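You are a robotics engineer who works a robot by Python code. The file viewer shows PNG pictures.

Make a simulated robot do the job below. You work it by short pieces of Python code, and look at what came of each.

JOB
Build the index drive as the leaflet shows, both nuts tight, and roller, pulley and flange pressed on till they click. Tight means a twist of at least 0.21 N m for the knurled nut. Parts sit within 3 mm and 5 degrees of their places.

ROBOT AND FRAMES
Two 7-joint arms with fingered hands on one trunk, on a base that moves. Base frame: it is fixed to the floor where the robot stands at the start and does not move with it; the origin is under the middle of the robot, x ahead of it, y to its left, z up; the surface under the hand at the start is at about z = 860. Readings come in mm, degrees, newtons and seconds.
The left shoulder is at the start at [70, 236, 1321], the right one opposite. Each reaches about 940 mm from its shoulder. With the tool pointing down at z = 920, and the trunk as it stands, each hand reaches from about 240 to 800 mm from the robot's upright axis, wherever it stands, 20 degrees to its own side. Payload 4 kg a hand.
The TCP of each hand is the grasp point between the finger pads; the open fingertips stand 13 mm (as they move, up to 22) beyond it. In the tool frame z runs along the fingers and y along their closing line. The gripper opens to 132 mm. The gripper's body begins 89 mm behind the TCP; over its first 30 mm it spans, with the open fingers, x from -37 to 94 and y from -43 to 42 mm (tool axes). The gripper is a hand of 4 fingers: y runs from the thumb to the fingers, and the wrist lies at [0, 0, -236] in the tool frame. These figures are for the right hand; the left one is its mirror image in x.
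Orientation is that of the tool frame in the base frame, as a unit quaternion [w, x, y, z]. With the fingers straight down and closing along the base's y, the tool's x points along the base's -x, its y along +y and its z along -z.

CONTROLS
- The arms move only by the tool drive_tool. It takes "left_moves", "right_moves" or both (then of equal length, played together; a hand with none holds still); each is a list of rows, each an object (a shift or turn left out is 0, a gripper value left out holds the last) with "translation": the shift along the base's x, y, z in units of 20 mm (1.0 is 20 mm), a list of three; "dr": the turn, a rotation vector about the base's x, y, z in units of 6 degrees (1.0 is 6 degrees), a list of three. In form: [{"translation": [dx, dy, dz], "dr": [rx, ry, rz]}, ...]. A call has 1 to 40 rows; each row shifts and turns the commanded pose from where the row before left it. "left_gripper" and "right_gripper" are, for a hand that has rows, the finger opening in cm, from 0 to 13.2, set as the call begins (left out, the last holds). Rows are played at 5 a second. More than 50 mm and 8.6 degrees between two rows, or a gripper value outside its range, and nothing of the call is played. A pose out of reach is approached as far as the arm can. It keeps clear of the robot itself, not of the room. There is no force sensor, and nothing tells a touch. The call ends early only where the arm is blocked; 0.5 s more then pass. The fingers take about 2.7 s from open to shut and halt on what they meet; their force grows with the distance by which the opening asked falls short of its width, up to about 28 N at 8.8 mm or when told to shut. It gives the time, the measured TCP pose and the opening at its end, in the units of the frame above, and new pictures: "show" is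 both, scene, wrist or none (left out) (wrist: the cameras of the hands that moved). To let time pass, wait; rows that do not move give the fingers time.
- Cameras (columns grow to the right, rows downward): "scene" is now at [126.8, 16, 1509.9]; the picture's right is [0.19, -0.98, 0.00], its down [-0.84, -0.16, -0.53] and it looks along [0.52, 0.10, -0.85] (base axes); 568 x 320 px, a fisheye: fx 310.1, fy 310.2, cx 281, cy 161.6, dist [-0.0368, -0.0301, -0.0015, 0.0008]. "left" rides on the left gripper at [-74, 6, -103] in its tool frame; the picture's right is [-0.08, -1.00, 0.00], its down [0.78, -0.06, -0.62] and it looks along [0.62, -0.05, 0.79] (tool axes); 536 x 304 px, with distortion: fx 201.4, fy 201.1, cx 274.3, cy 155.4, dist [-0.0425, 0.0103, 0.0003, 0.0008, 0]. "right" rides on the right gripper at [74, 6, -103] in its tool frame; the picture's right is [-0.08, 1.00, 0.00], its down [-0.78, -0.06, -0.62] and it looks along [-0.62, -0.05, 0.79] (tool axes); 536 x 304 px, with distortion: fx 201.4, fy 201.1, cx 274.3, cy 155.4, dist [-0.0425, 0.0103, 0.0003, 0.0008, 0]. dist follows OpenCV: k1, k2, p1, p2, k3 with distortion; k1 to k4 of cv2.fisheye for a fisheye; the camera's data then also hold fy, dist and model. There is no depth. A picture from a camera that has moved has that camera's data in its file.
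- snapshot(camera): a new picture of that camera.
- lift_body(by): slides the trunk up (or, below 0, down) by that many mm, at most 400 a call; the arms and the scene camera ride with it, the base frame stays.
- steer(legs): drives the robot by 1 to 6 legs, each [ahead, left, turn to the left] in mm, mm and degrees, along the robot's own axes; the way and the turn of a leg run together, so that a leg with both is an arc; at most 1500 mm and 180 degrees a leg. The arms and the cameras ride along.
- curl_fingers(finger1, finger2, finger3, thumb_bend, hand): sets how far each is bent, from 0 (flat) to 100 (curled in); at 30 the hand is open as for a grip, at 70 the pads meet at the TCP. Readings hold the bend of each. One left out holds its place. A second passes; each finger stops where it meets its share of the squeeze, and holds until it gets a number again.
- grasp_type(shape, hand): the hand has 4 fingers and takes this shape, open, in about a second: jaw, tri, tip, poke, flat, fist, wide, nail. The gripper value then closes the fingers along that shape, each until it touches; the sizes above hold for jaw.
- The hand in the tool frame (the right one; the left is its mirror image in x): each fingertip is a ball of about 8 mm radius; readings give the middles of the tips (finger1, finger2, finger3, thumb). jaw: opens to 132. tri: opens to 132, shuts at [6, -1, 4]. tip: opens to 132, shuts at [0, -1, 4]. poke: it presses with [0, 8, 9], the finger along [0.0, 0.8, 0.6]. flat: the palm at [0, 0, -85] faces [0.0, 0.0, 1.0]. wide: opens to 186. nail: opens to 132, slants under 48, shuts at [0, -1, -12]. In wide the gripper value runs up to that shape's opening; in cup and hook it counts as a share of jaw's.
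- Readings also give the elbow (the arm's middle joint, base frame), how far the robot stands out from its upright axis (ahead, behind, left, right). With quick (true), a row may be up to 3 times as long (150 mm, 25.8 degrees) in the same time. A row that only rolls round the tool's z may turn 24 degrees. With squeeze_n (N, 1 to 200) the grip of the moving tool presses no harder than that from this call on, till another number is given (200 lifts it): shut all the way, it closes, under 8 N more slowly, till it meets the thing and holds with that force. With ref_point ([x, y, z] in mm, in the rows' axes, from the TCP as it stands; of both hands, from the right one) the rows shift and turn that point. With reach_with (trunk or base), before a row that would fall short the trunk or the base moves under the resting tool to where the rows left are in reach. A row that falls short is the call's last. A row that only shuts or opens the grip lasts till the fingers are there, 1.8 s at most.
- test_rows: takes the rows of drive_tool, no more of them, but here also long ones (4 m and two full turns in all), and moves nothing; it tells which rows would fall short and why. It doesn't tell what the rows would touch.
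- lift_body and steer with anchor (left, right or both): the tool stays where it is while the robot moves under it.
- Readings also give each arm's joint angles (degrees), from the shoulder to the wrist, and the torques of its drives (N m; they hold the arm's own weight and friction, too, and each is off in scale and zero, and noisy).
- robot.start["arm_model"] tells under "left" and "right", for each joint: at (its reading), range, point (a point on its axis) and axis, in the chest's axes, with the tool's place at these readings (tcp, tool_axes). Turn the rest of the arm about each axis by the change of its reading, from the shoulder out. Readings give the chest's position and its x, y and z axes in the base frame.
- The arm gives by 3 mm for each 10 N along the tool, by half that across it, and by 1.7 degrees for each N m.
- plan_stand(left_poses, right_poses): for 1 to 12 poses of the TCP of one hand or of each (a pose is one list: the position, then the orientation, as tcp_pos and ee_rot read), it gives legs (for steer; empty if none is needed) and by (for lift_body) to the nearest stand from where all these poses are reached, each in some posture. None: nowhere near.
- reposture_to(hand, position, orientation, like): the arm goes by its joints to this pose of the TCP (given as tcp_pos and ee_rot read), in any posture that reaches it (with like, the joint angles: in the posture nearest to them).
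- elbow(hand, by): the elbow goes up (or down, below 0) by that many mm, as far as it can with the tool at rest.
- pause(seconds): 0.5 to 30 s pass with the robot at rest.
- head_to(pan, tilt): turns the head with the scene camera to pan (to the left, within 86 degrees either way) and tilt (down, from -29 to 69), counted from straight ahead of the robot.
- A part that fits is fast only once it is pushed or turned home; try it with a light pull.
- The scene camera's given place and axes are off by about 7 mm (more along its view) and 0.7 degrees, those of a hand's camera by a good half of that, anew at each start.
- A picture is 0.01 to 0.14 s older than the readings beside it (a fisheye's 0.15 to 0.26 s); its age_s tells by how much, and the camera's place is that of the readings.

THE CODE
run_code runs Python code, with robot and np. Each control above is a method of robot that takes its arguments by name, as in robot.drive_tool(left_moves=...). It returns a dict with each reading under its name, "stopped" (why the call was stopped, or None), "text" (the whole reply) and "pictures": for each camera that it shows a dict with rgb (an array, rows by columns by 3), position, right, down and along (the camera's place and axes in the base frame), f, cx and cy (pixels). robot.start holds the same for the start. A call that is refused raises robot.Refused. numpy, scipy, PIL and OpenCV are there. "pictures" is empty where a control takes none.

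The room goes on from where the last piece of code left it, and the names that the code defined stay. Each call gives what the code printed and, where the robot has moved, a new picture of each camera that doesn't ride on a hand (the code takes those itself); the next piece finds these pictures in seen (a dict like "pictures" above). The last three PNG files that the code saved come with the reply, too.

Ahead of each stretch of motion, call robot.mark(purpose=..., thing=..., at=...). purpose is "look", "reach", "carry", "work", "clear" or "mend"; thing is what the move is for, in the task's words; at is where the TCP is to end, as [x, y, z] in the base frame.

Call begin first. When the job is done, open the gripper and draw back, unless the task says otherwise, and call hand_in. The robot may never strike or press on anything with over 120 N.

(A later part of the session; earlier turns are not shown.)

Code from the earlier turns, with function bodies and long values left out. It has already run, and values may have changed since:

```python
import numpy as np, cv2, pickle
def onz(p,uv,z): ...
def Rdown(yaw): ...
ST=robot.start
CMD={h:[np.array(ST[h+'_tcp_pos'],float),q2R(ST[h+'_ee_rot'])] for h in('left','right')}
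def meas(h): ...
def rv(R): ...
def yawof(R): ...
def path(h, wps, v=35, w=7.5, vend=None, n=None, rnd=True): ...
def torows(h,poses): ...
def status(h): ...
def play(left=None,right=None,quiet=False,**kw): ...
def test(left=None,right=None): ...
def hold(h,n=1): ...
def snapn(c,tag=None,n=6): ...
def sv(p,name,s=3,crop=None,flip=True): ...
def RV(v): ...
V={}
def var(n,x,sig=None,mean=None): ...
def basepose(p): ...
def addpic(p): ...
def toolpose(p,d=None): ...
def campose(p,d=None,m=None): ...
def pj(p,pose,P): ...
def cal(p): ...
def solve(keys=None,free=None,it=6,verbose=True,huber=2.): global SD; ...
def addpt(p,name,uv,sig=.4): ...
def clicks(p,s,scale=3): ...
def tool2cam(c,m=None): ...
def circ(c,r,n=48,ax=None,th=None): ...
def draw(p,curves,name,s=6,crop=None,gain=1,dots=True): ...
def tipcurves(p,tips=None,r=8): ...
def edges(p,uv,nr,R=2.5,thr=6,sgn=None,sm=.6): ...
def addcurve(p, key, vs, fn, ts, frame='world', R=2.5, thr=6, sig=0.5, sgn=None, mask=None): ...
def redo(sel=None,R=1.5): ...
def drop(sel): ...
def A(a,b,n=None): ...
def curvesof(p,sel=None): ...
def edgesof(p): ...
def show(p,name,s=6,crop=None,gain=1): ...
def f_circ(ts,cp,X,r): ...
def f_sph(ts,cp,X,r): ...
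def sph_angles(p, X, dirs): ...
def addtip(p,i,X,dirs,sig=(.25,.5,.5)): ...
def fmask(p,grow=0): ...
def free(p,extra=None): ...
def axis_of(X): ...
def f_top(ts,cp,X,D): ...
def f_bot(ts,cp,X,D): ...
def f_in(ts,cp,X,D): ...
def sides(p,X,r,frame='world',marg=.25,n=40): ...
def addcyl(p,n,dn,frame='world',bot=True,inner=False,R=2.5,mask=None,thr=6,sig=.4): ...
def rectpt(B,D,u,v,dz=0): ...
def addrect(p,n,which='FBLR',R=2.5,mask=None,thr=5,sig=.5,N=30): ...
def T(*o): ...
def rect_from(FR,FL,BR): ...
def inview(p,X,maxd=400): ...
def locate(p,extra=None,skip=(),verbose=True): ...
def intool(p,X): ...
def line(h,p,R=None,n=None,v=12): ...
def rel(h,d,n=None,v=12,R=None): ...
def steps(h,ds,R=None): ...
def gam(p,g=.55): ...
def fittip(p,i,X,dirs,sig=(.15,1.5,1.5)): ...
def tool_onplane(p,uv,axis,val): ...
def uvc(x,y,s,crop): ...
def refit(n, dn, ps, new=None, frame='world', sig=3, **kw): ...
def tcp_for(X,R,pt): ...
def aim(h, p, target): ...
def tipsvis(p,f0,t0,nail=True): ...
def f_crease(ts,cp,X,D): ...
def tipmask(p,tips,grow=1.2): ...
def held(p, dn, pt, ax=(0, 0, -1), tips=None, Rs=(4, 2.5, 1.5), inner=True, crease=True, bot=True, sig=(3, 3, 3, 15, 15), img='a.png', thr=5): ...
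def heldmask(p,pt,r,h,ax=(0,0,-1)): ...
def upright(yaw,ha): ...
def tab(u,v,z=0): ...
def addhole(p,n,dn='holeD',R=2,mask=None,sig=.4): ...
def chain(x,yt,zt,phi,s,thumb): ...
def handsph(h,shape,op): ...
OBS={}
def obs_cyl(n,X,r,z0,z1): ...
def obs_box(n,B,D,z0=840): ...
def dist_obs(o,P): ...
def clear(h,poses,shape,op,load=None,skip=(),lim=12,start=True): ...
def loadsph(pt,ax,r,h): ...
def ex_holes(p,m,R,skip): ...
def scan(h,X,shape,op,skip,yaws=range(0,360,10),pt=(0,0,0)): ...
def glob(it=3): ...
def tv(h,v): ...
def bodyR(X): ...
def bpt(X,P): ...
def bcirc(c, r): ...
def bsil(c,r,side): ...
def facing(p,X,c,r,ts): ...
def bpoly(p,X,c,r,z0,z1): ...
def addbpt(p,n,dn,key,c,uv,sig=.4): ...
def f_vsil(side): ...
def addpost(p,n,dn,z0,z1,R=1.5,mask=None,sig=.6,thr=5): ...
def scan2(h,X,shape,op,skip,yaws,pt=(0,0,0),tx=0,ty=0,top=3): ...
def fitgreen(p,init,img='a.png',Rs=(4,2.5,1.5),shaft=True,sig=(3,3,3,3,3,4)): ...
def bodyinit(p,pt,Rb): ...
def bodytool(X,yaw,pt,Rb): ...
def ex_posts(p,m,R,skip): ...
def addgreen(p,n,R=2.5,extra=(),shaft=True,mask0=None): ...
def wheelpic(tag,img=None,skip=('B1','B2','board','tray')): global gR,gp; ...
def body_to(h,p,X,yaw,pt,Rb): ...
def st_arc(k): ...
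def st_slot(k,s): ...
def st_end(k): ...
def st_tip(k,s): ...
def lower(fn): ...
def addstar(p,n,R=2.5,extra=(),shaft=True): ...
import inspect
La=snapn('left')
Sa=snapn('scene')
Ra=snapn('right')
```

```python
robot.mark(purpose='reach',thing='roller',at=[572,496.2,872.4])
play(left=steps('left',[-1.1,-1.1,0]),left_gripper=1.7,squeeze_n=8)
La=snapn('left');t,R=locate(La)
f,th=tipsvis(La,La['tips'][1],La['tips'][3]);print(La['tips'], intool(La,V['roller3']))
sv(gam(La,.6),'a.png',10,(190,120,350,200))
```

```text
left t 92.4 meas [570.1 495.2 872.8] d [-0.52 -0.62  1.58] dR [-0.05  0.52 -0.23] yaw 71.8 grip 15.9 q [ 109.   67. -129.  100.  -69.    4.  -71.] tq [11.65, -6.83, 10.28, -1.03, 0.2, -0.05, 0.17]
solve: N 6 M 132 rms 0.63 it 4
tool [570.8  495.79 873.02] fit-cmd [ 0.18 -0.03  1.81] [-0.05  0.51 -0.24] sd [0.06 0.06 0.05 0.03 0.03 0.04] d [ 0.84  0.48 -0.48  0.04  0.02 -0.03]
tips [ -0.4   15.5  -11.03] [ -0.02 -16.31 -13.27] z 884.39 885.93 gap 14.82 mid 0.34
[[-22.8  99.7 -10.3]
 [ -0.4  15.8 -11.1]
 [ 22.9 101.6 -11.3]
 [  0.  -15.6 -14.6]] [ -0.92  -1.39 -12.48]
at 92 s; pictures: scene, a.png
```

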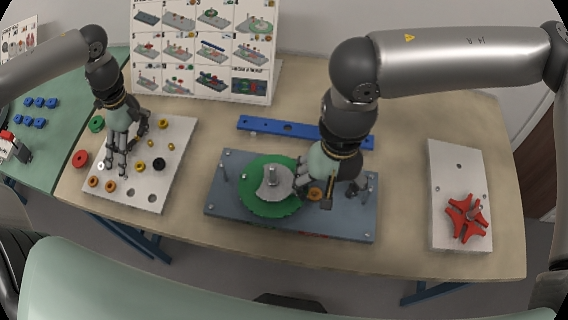

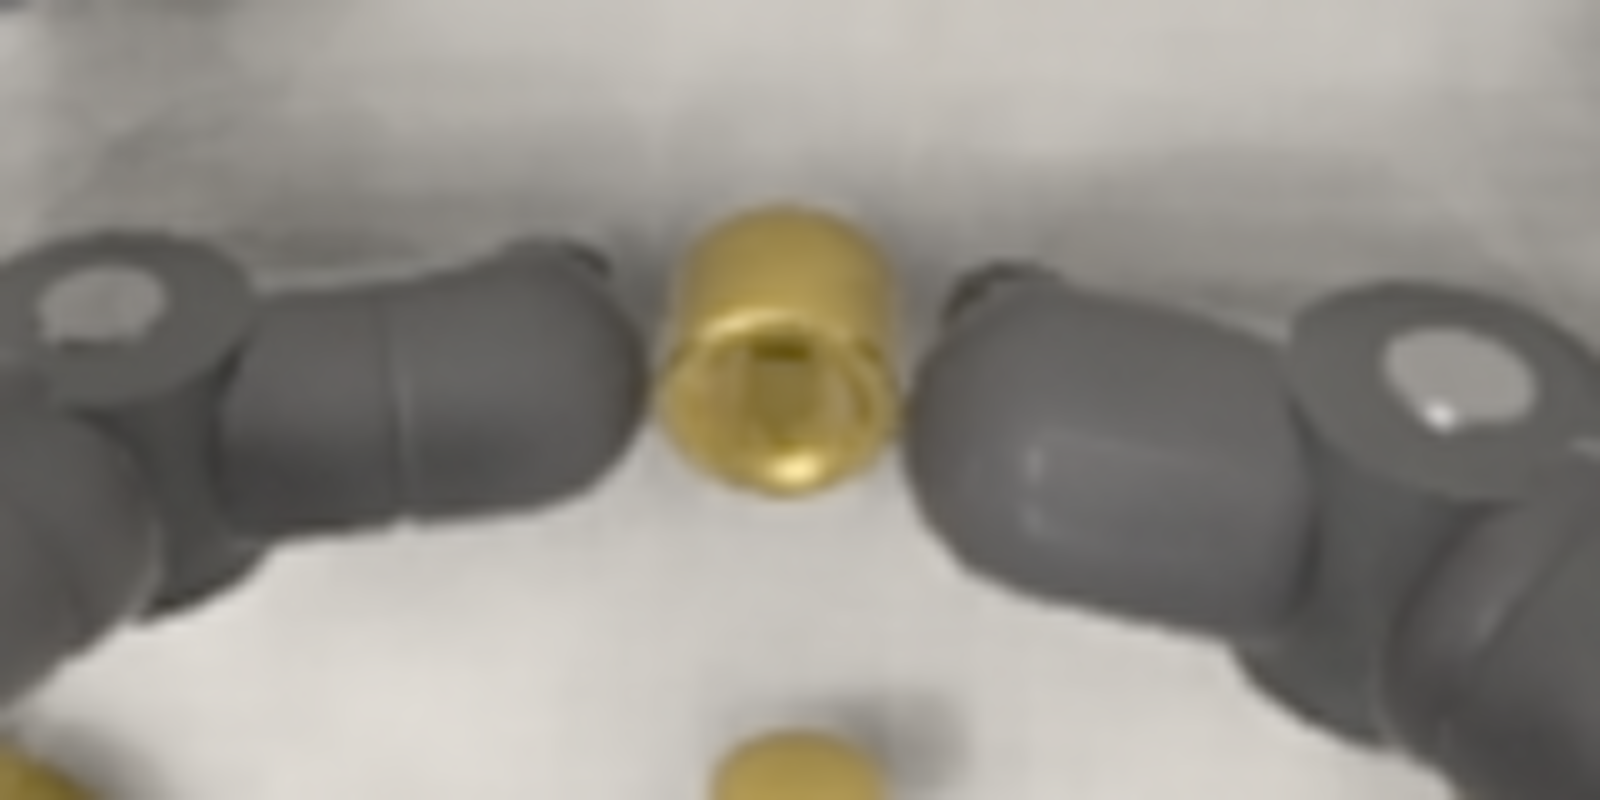

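```python
play(left=hold('left',7),left_gripper=0,squeeze_n=6)
La=snapn('left');t,R=locate(La)
f,th=tipsvis(La,La['tips'][1],La['tips'][3]);print(La['tips'], intool(La,V['roller3']))
sv(gam(La,.6),'a.png',10,(190,120,350,200))
```

```text
left t 94.0 meas [569.3 495.9 873.8] d [-1.32  0.08  2.58] dR [ 0.26  0.88 -0.14] yaw 71.9 grip 11.1 q [ 109.   66. -129.  100.  -70.    4.  -71.] tq [11.52, -7.53, 10.68, -2.14, 0.78, -0.27, 0.15]
solve: N 6 M 129 rms 0.66 it 4
tool [569.6  495.98 873.42] fit-cmd [-1.02  0.16  2.2 ] [ 0.15  1.   -0.29] sd [0.06 0.06 0.05 0.03 0.04 0.04] d [ 0.59 -0.07 -0.5  -0.01  0.09 -0.04]
tips [  0.11  13.77 -11.14] [  0.31 -14.5  -12.67] z 884.98 885.63 gap 11.28 mid 0.38
[[-23.6  95.1  -5.3]
 [  0.1  12.4 -10.5]
 [ 23.4  95.   -5.1]
 [  0.3 -14.4 -12.8]] [ -1.13  -2.49 -12.14]
at 94 s; pictures: scene, a.png
```

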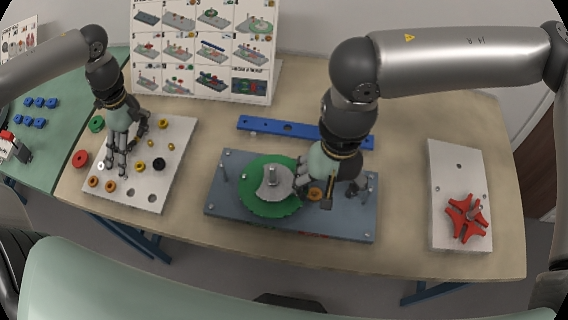

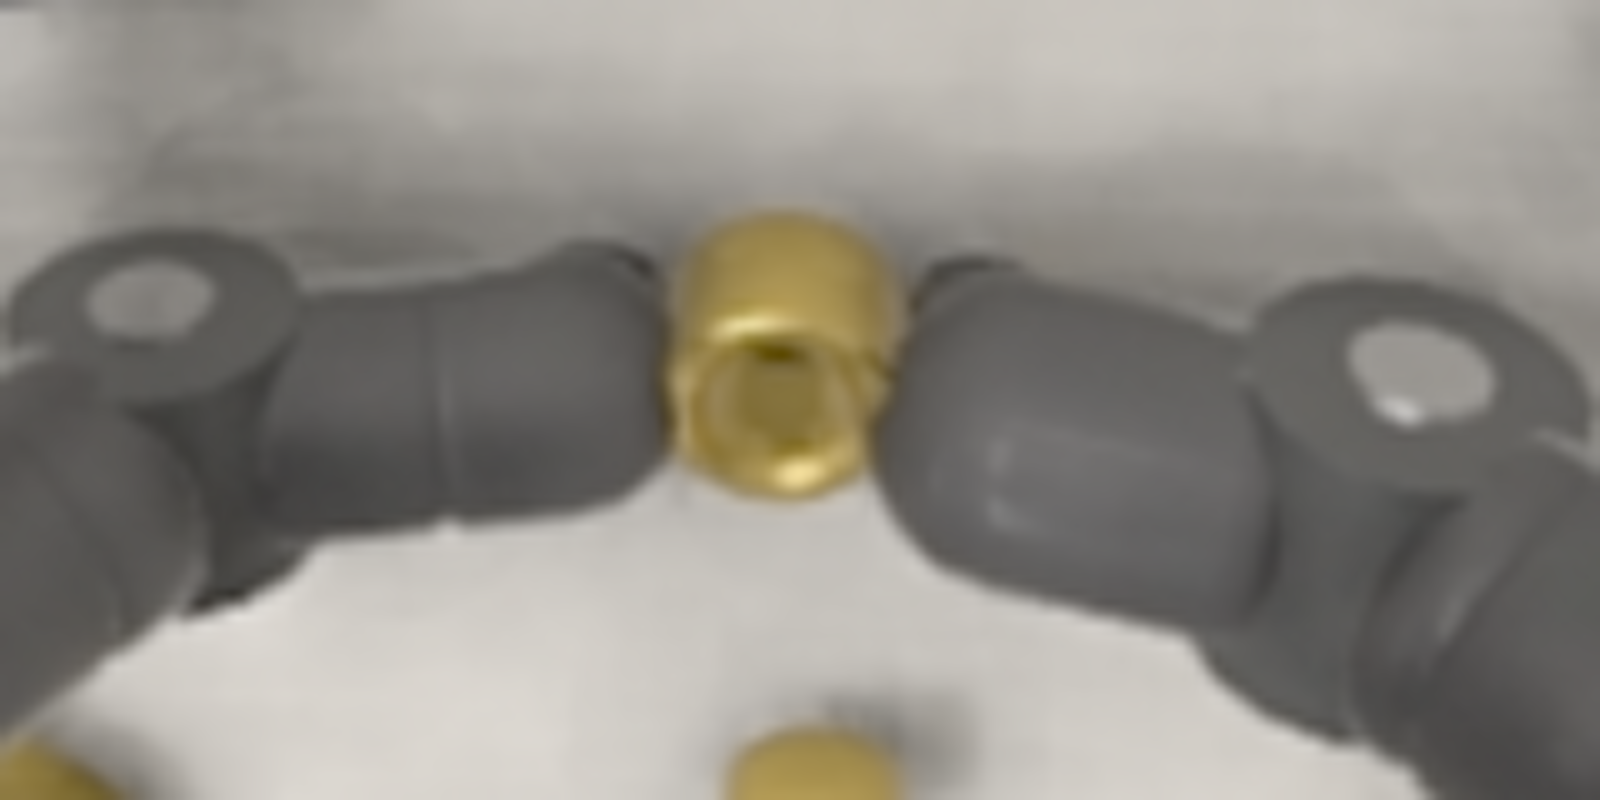

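```python
robot.mark(purpose='carry',thing='roller',at=[571,496,890])
play(left=steps('left',[1,2,4,6,4,0,0,0]))
La=snapn('left');t,R=locate(La)
f,th=tipsvis(La,La['tips'][1],La['tips'][3]);print(La['tips'])
sv(gam(La,.6),'a.png',10,(190,120,350,200));sv(gam(La,.7),'b.png',3)
```

```text
left t 95.7 meas [572.6 494.3 886.5] d [ 1.98 -1.52 -1.72] dR [-0.1   0.2  -0.23] yaw 71.8 grip 11.2 q [ 111.   67. -128.  101.  -71.    4.  -70.] tq [12.25, -7.04, 10.83, -1.29, -0.17, -0.09, 0.12]
solve: N 6 M 138 rms 0.64 it 5
tool [573.15 495.32 887.  ] fit-cmd [ 2.53 -0.5  -1.22] [-0.07  0.22 -0.16] sd [0.07 0.07 0.07 0.03 0.05 0.04] d [ 0.26  1.43 -0.51  0.03  0.    0.  ]
tips [  0.49  14.21 -10.22] [  0.59 -14.89 -11.91] z 897.46 898.65 gap 12.09 mid 0.40
[[-23.1  92.3  -2.3]
 [  0.5  14.7 -11.2]
 [ 23.   93.8  -3.1]
 [  0.6 -14.6 -13.1]]
at 96 s; pictures: scene, a.png, b.png
```

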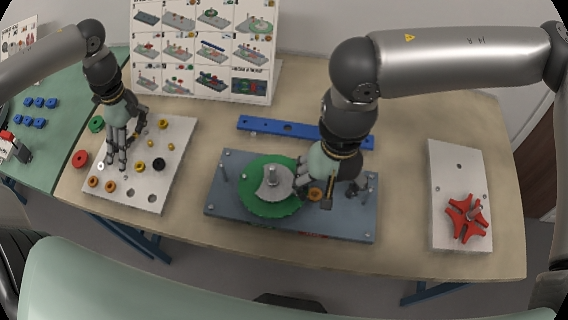

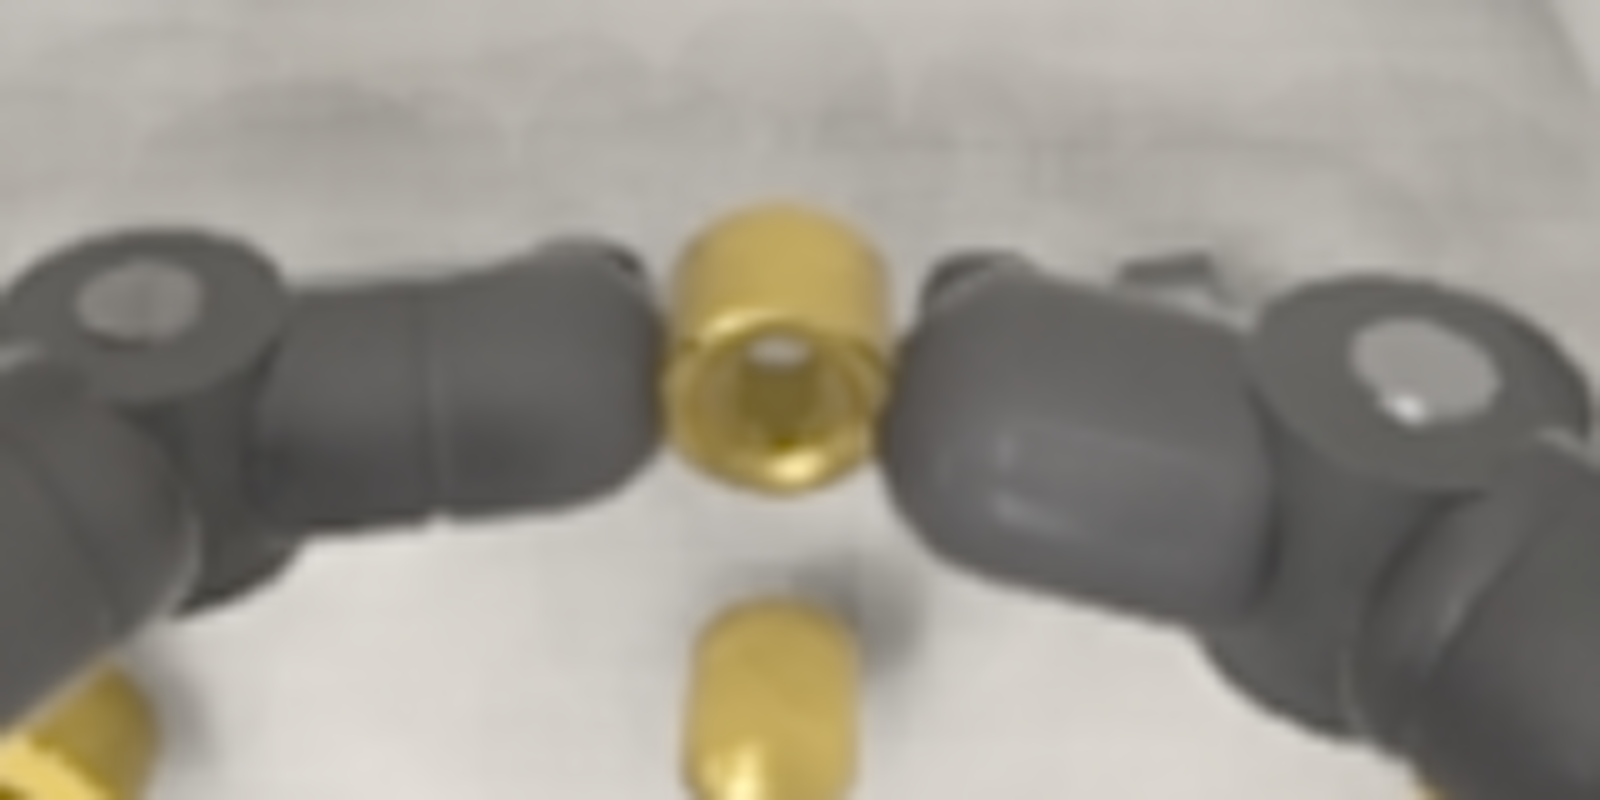

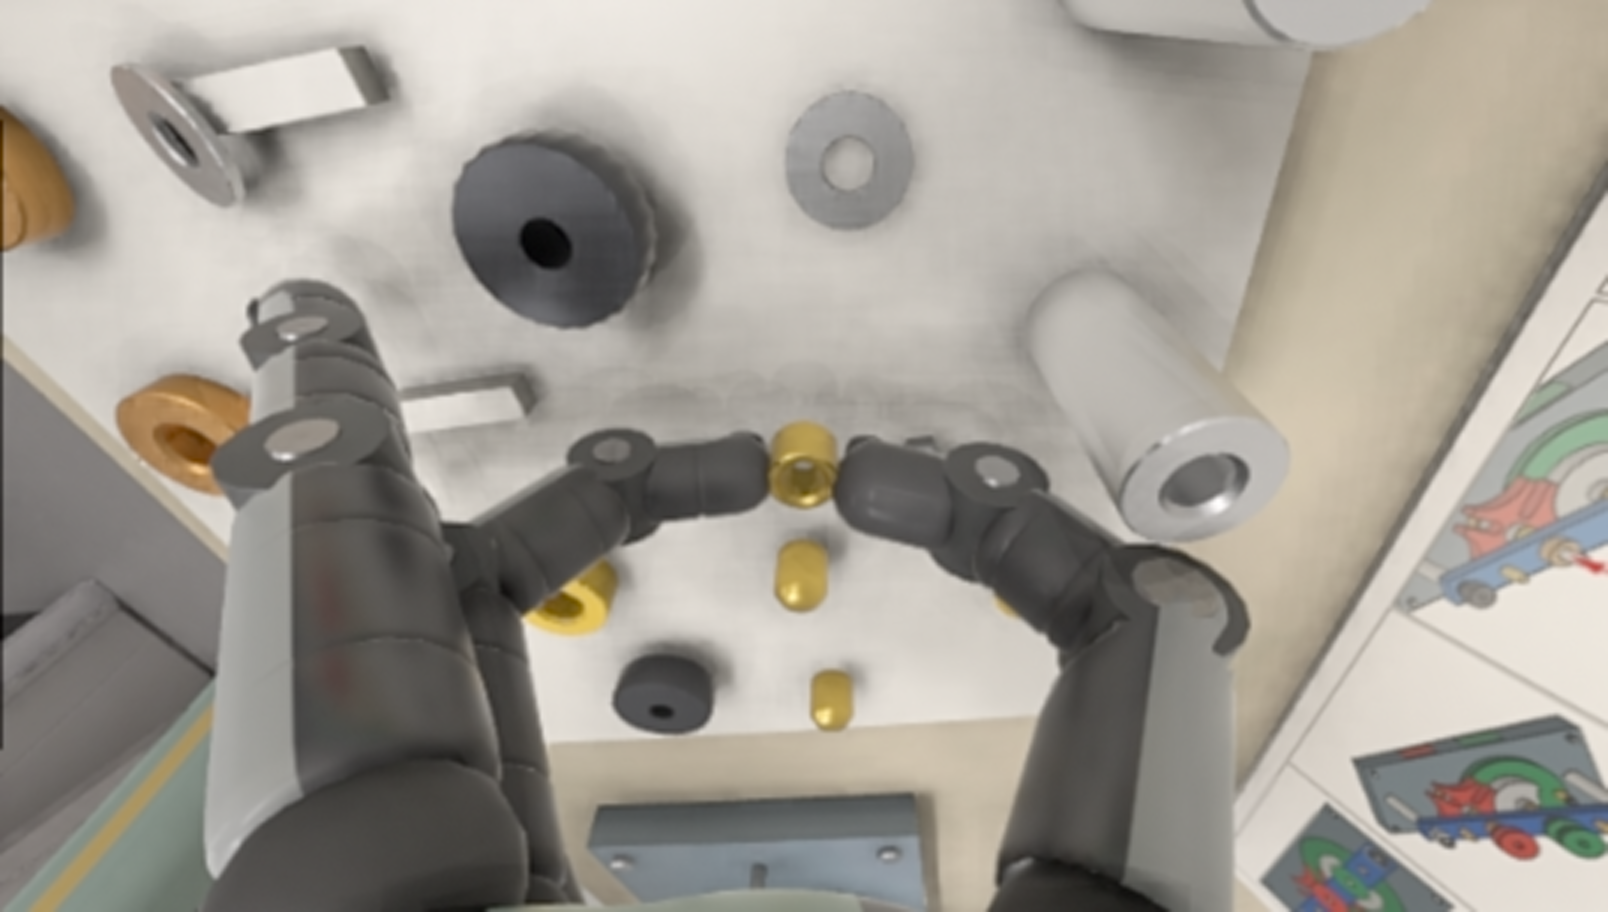

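```python
hp,ha=held(La,'rollD',(-0.5,-0.4,-11.5),tips=[f,th],crease=False,inner=False,Rs=(3,2,1.5))
print(V['GD'] if 'GD' in V else GD, V['G1'])
G=V['G1'];pin=G[:3]+60*np.array([np.cos(np.radians(82.4)),np.sin(np.radians(82.4)),0])
print(pin)
scan2('left',pin+[0,0,-2.5],'nail',12,['gdisc','roller'],range(40,131,10),top=4)
```

```text
solve: N 5 M 26 rms 0.29 it 6
held top in tool [ -1.08   0.29 -12.77] axis tool deg [-1.92 -0.52] | world [573.43 496.39 899.77   2.07   1.49] sd [0.6  1.25 0.86 4.32 6.67]
[71.88  5.53 43.1  12.37 86.16 64.96 67.41 11.72 11.   18.    5.84] [470.99 142.4  898.45   0.49  -0.    82.36]
[478.92 201.87 898.45]
40 [('-5.4', 'gcam', [0.0, -37.0, -21.0]), ('0.7', 'studL', [-23.0, 43.0, -67.0]), ('19.0', 'plate', [0.0, -16.0, -12.0]), ('20.7', 'pbFL', [23.0, 101.0, -11.0])]
50 [('-1.6', 'gcam', [0.0, -37.0, -21.0]), ('6.5', 'studL', [-23.0, 36.0, -75.0]), ('19.0', 'plate', [0.0, -16.0, -12.0]), ('19.9', 'pbFL', [-23.0, 101.0, -11.0])]
60 [('3.3', 'gcam', [0.0, -21.0, -14.0]), ('11.5', 'studL', [-23.0, 36.0, -75.0]), ('18.4', 'pbFL', [-23.0, 101.0, -11.0]), ('19.0', 'plate', [0.0, -16.0, -12.0])]
70 [('6.5', 'gcam', [0.0, -16.0, -12.0]), ('17.2', 'studL', [-23.0, 36.0, -75.0]), ('19.0', 'plate', [0.0, -16.0, -12.0]), ('24.0', 'pbFL', [-23.0, 101.0, -11.0])]
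80 [('9.3', 'gcam', [0.0, -16.0, -12.0]), ('19.0', 'plate', [0.0, -16.0, -12.0]), ('21.8', 'studL', [-23.0, 28.0, -82.0]), ('29.1', 'gshaft', [23.0, 21.0, -89.0])]
90 [('8.9', 'gcam', [0.0, 14.0, -11.0]), ('19.0', 'plate', [0.0, -16.0, -12.0]), ('24.6', 'gshaft', [23.0, 21.0, -89.0]), ('26.6', 'studL', [-23.0, 28.0, -82.0])]
100 [('6.3', 'gcam', [0.0, 19.0, -12.0]), ('18.9', 'gshaft', [23.0, 28.0, -82.0]), ('19.0', 'plate', [0.0, -16.0, -12.0]), ('27.9', 'studL', [0.0, -16.0, -12.0])]
110 [('0.8', 'gcam', [0.0, 36.0, -17.0]), ('12.7', 'gshaft', [23.0, 36.0, -75.0]), ('19.0', 'plate', [0.0, -16.0, -12.0]), ('25.1', 'studL', [0.0, -16.0, -12.0])]
120 [('-5.1', 'gcam', [0.0, 36.0, -17.0]), ('6.2', 'gshaft', [23.0, 36.0, -75.0]), ('19.0', 'plate', [0.0, -16.0, -12.0]), ('21.6', 'studL', [0.0, -34.0, -73.0])]
130 [('-7.7', 'gcam', [0.0, 36.0, -17.0]), ('-1.3', 'gshaft', [23.0, 43.0, -67.0]), ('15.6', 'studL', [0.0, -41.0, -65.0]), ('19.0', 'plate', [0.0, -16.0, -12.0])]
at 96 s; pictures: a.png
```

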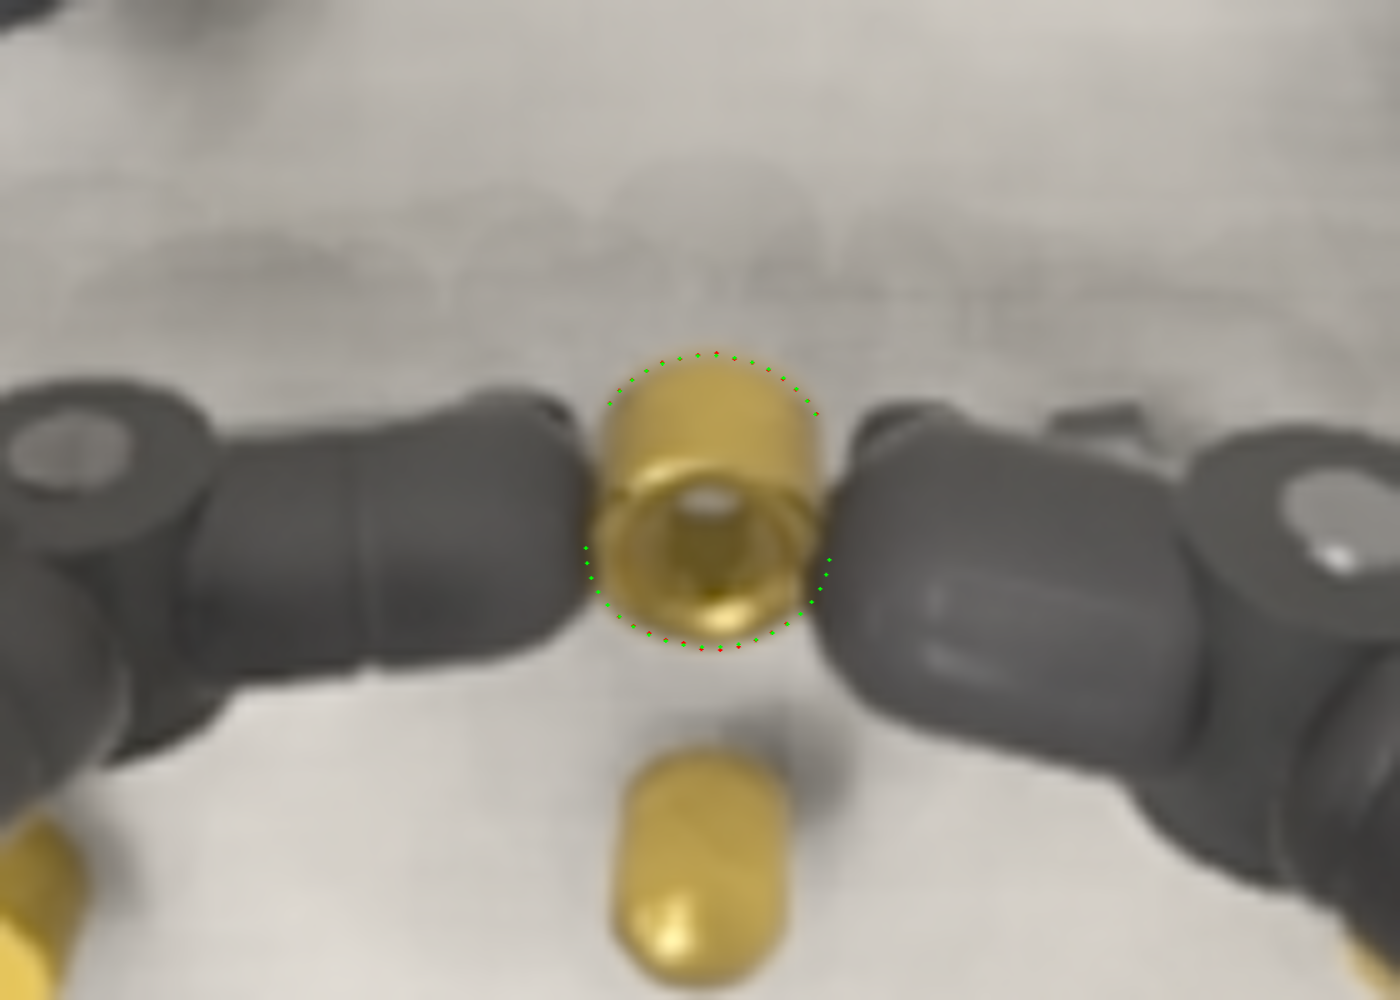

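```python
del OBS['roller']
Rp_=Rdown(66)
c=CMD['left'][0]
tgt=np.array([pin[0],pin[1],921.])
W=path('left',[(c+[-2,-3,30],None),([545,440,965],Rdown(71)),([490,250,985],Rdown(67)),([tgt[0]+1,tgt[1]+4,975],Rp_),([tgt[0],tgt[1],950],Rp_),(tgt,Rp_)],v=32)
ld=np.vstack([loadsph((0,0,-12),(0,0,-1),7,11),[[-23,85,2,8],[23,85,2,8]]])
print(len(W));clear('left',W,'nail',12,load=ld)
if test(W):
    robot.mark(purpose='carry',thing='roller',at=list(tgt))
    play(left=W)
    La=snapn('left');Ra=snapn('right')
    sv(gam(La,.7),'a.png',3);sv(gam(La,.6),'b.png',10,(190,80,350,200));sv(gam(Ra,.7),'c.png',3)
```

```text
15
clearance {'tray': (np.float64(4.0), 0, [-23.0, 85.0, 2.0]), 'tb1': (np.float64(8.4), 0, [23.0, 85.0, 2.0]), 'tubeB': (np.float64(5.0), 0, [0.0, -50.0, -42.0]), 'rail1': (np.float64(8.4), 0, [23.0, 85.0, 2.0])}
every row is in reach
left t 99.1 meas [480.8 201.4 921.4] d [ 1.88 -0.47  0.4 ] dR [0.19 0.12 0.33] yaw 66.3 grip 11.2 q [ 110.   33. -118.  127.  -67.    3.  -18.] tq [14.75, -0.8, 9.71, -1.21, -0.09, -0.11, 0.11]
at 99 s; pictures: scene, a.png, b.png, c.png
```

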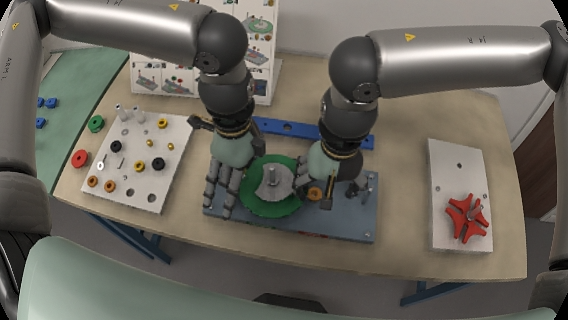

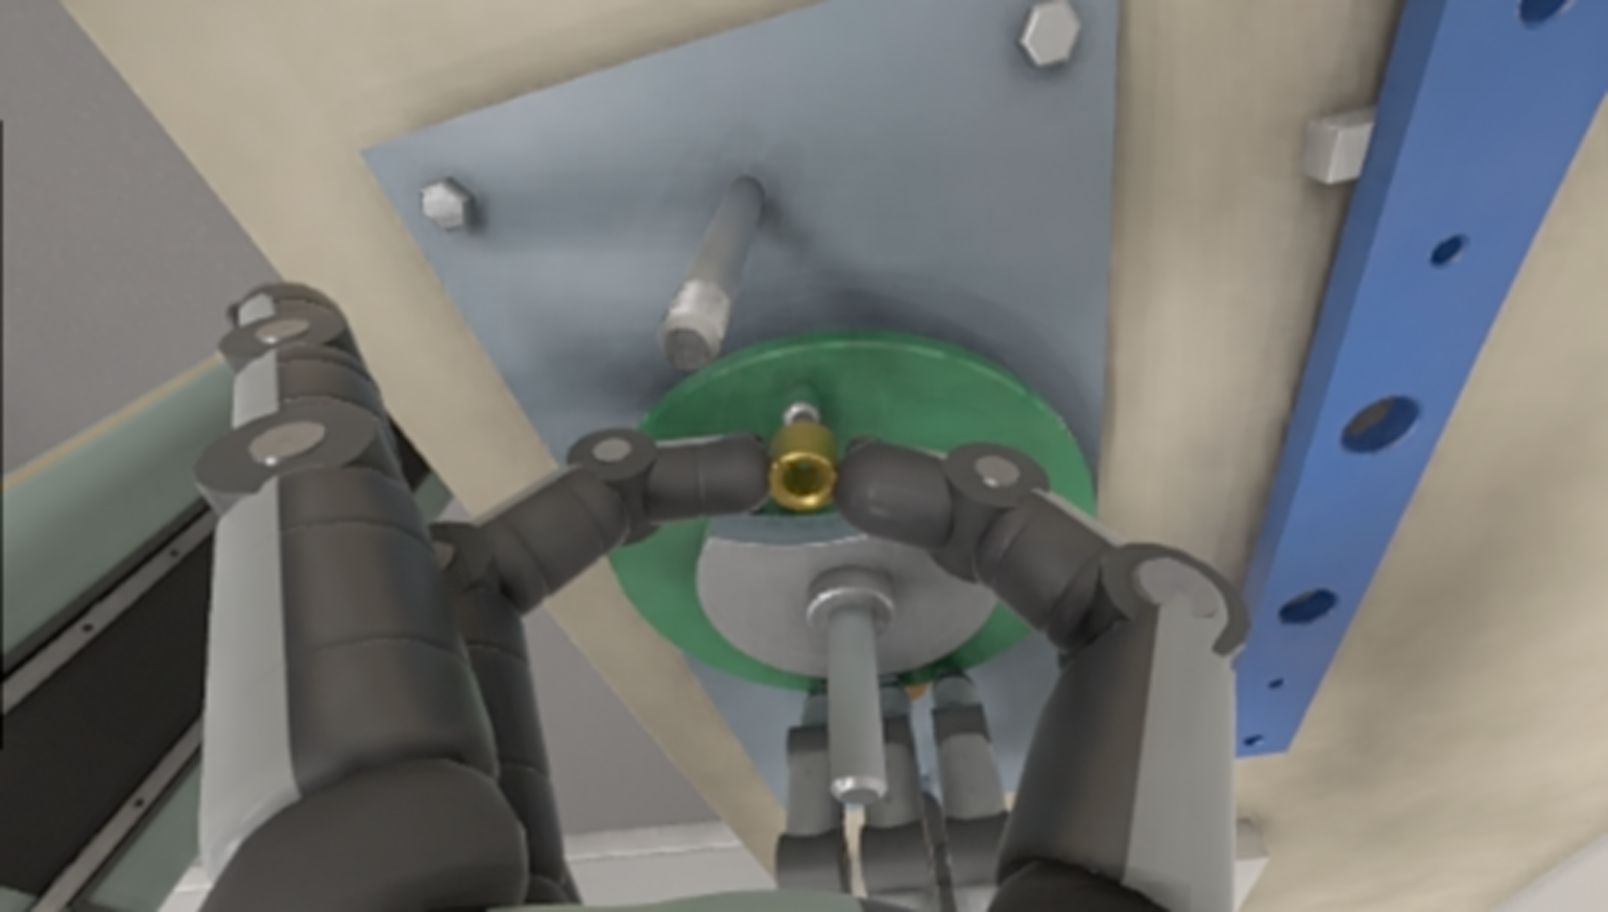

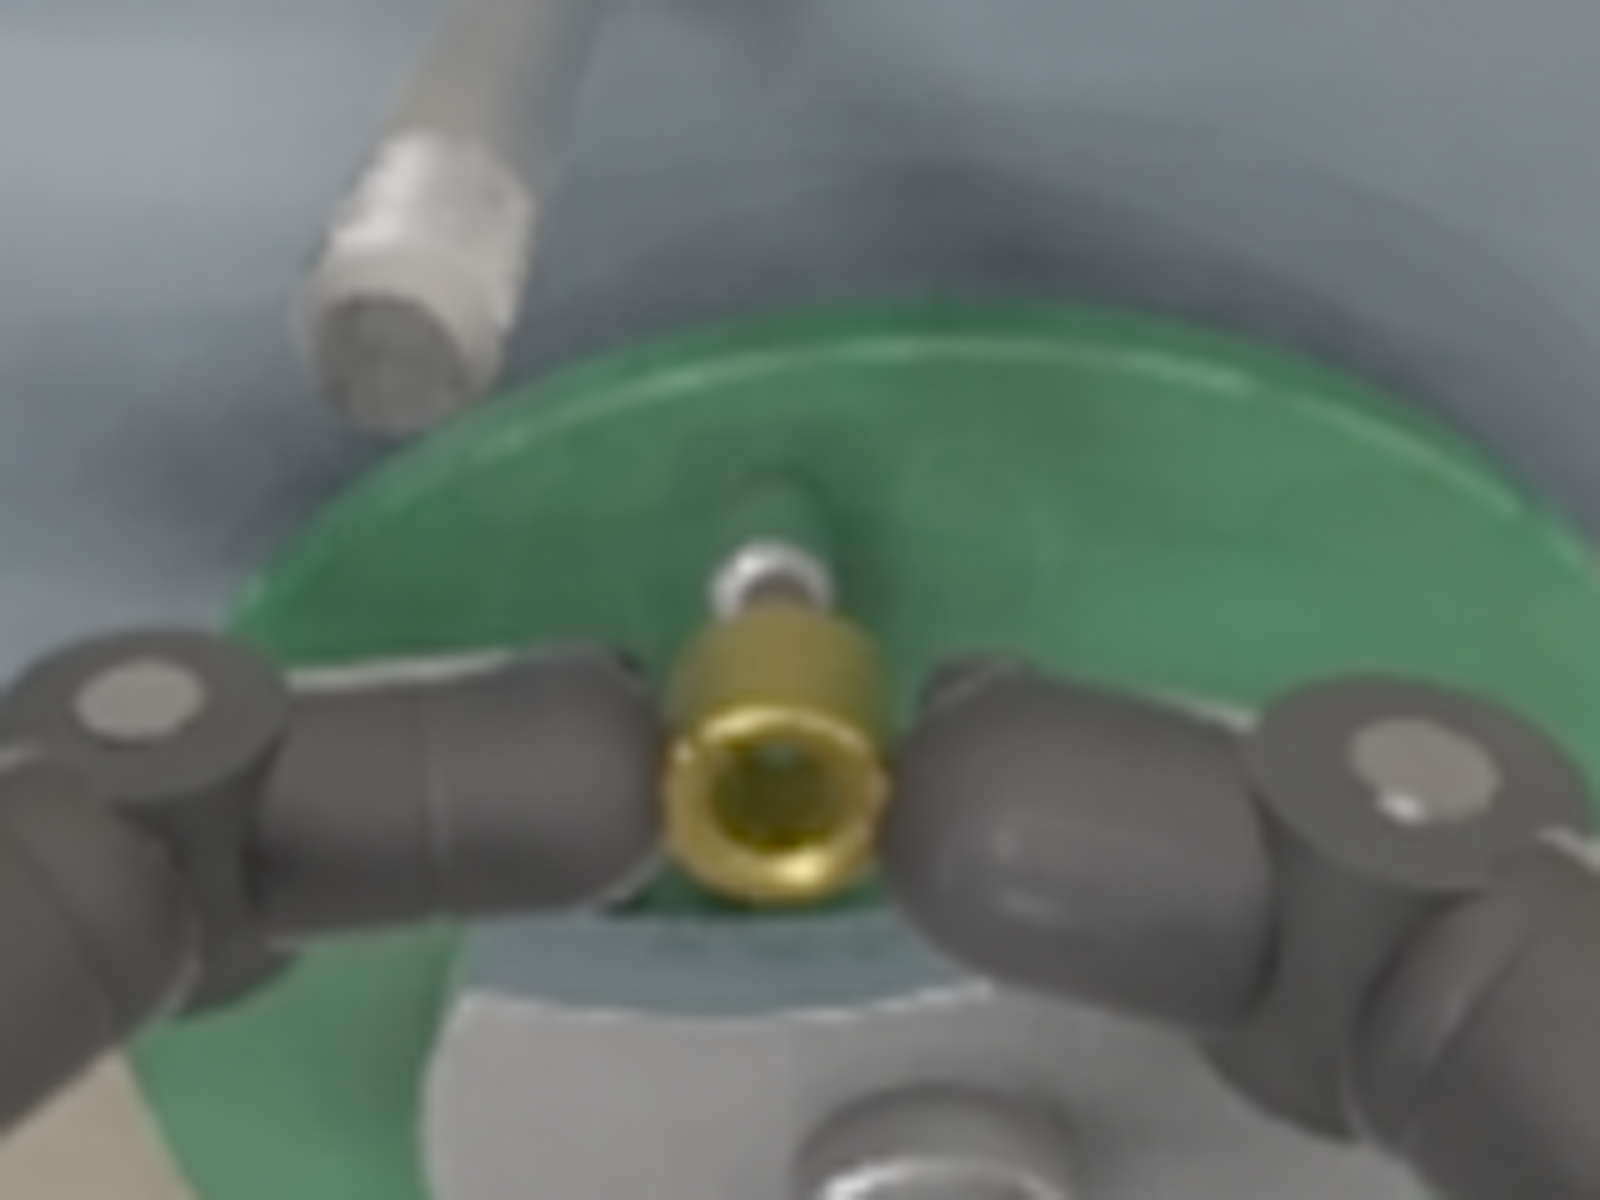

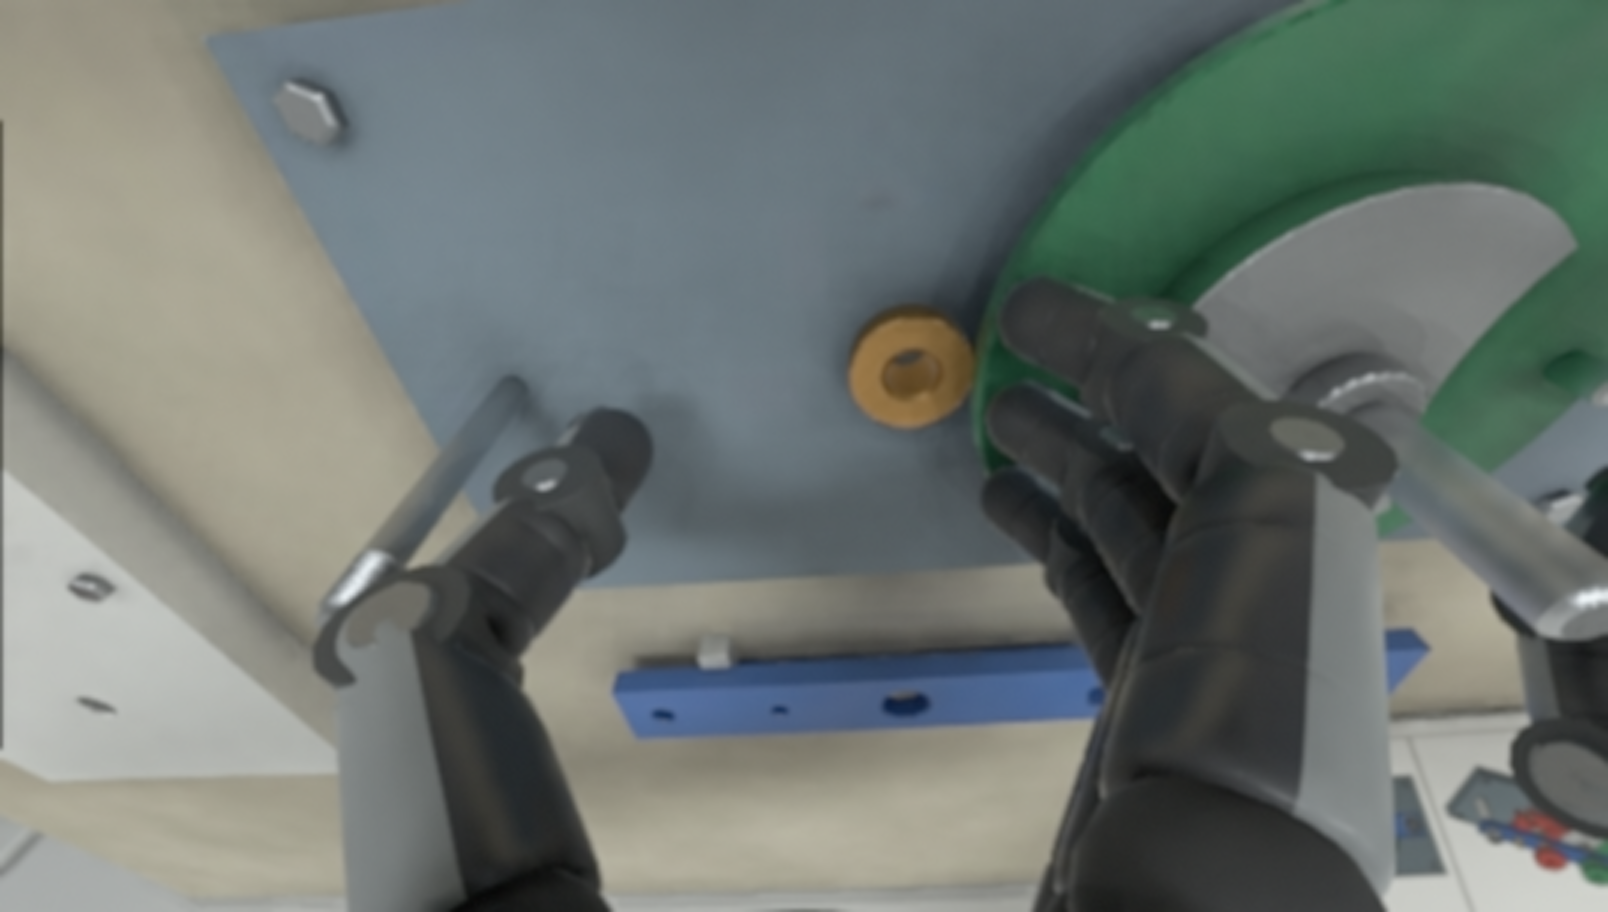

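```python
addpic(La)
G=V['G1'].copy()
t,R=locate(La,skip=('B1','B2','board','tray'),extra=[bpoly(La,G,[0,0],74,-6,0),bpoly(La,G,[0,0],7,0,68)])
f,th=tipsvis(La,La['tips'][1],La['tips'][3])
hp,ha=held(La,'rollD',(-0.5,0,-12),tips=[f,th],crease=False,inner=False,Rs=(3,2,1.5),img='b.png')
gpL,gRL=fitgreen(La,G,'a.png',Rs=(2.5,1.5))
for z in (908,910,912): print(z,onz(cal(La),(190+77.3-.5,80+59.3-.5),z))
print('base front',onz(cal(La),(190+77-.5,80+47.2-.5),898.3))
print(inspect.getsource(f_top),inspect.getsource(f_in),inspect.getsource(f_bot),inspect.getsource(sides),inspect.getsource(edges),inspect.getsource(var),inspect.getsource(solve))
```

```text
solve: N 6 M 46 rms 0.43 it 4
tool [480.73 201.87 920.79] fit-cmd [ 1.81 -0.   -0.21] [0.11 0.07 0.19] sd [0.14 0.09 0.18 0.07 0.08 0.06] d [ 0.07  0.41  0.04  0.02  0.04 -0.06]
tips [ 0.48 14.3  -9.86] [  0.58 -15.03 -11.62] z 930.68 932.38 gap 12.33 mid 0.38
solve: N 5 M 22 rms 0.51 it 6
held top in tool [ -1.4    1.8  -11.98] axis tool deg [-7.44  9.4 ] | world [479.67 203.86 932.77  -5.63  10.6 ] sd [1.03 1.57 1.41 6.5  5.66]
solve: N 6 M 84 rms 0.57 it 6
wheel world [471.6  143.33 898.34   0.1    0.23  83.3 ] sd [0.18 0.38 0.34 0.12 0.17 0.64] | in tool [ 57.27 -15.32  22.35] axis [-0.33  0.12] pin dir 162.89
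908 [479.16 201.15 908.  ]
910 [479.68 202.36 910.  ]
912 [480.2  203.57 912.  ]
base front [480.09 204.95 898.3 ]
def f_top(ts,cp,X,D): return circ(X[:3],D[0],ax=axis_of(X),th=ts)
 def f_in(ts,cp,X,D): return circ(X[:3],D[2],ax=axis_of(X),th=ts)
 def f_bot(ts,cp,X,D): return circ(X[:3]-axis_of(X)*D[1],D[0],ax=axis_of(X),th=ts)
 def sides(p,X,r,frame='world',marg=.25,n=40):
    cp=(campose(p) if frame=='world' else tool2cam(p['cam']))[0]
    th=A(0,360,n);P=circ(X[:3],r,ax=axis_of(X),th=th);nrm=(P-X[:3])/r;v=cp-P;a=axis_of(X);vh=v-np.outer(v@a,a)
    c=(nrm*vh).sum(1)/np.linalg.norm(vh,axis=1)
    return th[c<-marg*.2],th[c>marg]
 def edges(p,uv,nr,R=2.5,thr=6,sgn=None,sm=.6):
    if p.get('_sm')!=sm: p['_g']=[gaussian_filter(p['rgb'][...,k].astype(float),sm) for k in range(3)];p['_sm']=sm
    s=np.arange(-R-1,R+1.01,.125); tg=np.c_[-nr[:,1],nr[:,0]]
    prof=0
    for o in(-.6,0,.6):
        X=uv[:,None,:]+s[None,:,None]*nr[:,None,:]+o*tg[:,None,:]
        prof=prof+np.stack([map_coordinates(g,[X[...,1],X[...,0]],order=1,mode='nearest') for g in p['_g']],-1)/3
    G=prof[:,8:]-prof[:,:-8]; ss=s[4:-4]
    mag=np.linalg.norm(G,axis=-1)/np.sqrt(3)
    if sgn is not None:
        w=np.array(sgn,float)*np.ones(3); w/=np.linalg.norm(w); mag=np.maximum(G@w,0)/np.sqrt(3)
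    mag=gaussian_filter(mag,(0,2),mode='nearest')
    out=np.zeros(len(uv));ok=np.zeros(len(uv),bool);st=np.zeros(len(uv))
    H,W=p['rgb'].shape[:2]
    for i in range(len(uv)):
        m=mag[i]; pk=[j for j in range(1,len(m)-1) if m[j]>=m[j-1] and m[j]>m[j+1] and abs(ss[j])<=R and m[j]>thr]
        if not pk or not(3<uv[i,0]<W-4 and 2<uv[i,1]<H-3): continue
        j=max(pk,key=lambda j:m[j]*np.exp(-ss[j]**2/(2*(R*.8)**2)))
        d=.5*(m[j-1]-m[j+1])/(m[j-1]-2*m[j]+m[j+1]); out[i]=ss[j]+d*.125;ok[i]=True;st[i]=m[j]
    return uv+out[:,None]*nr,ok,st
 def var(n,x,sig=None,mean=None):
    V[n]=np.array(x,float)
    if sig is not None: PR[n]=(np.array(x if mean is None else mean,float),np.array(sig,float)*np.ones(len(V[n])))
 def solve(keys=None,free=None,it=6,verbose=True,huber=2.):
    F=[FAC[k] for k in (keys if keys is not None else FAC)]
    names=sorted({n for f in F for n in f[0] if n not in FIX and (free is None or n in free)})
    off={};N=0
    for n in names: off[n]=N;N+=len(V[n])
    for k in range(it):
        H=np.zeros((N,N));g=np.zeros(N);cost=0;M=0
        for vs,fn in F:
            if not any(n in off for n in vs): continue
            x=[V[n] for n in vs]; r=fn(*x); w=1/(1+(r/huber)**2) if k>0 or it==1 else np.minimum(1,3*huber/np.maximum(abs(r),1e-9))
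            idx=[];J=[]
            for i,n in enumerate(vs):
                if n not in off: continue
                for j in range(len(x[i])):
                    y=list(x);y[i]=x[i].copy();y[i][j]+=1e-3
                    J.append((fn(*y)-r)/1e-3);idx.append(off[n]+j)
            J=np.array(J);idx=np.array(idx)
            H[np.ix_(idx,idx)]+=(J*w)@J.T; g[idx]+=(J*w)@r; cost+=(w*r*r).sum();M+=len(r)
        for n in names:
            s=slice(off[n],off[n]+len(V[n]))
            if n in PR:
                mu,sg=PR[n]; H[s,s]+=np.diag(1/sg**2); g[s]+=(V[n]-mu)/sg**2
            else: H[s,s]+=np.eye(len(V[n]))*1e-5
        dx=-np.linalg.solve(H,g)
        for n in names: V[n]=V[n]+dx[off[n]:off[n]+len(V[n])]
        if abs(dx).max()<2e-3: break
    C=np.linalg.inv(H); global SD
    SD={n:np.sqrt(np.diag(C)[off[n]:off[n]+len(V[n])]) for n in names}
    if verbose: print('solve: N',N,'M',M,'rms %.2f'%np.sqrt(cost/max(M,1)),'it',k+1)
at 99 s; pictures: b.png, a.png
```

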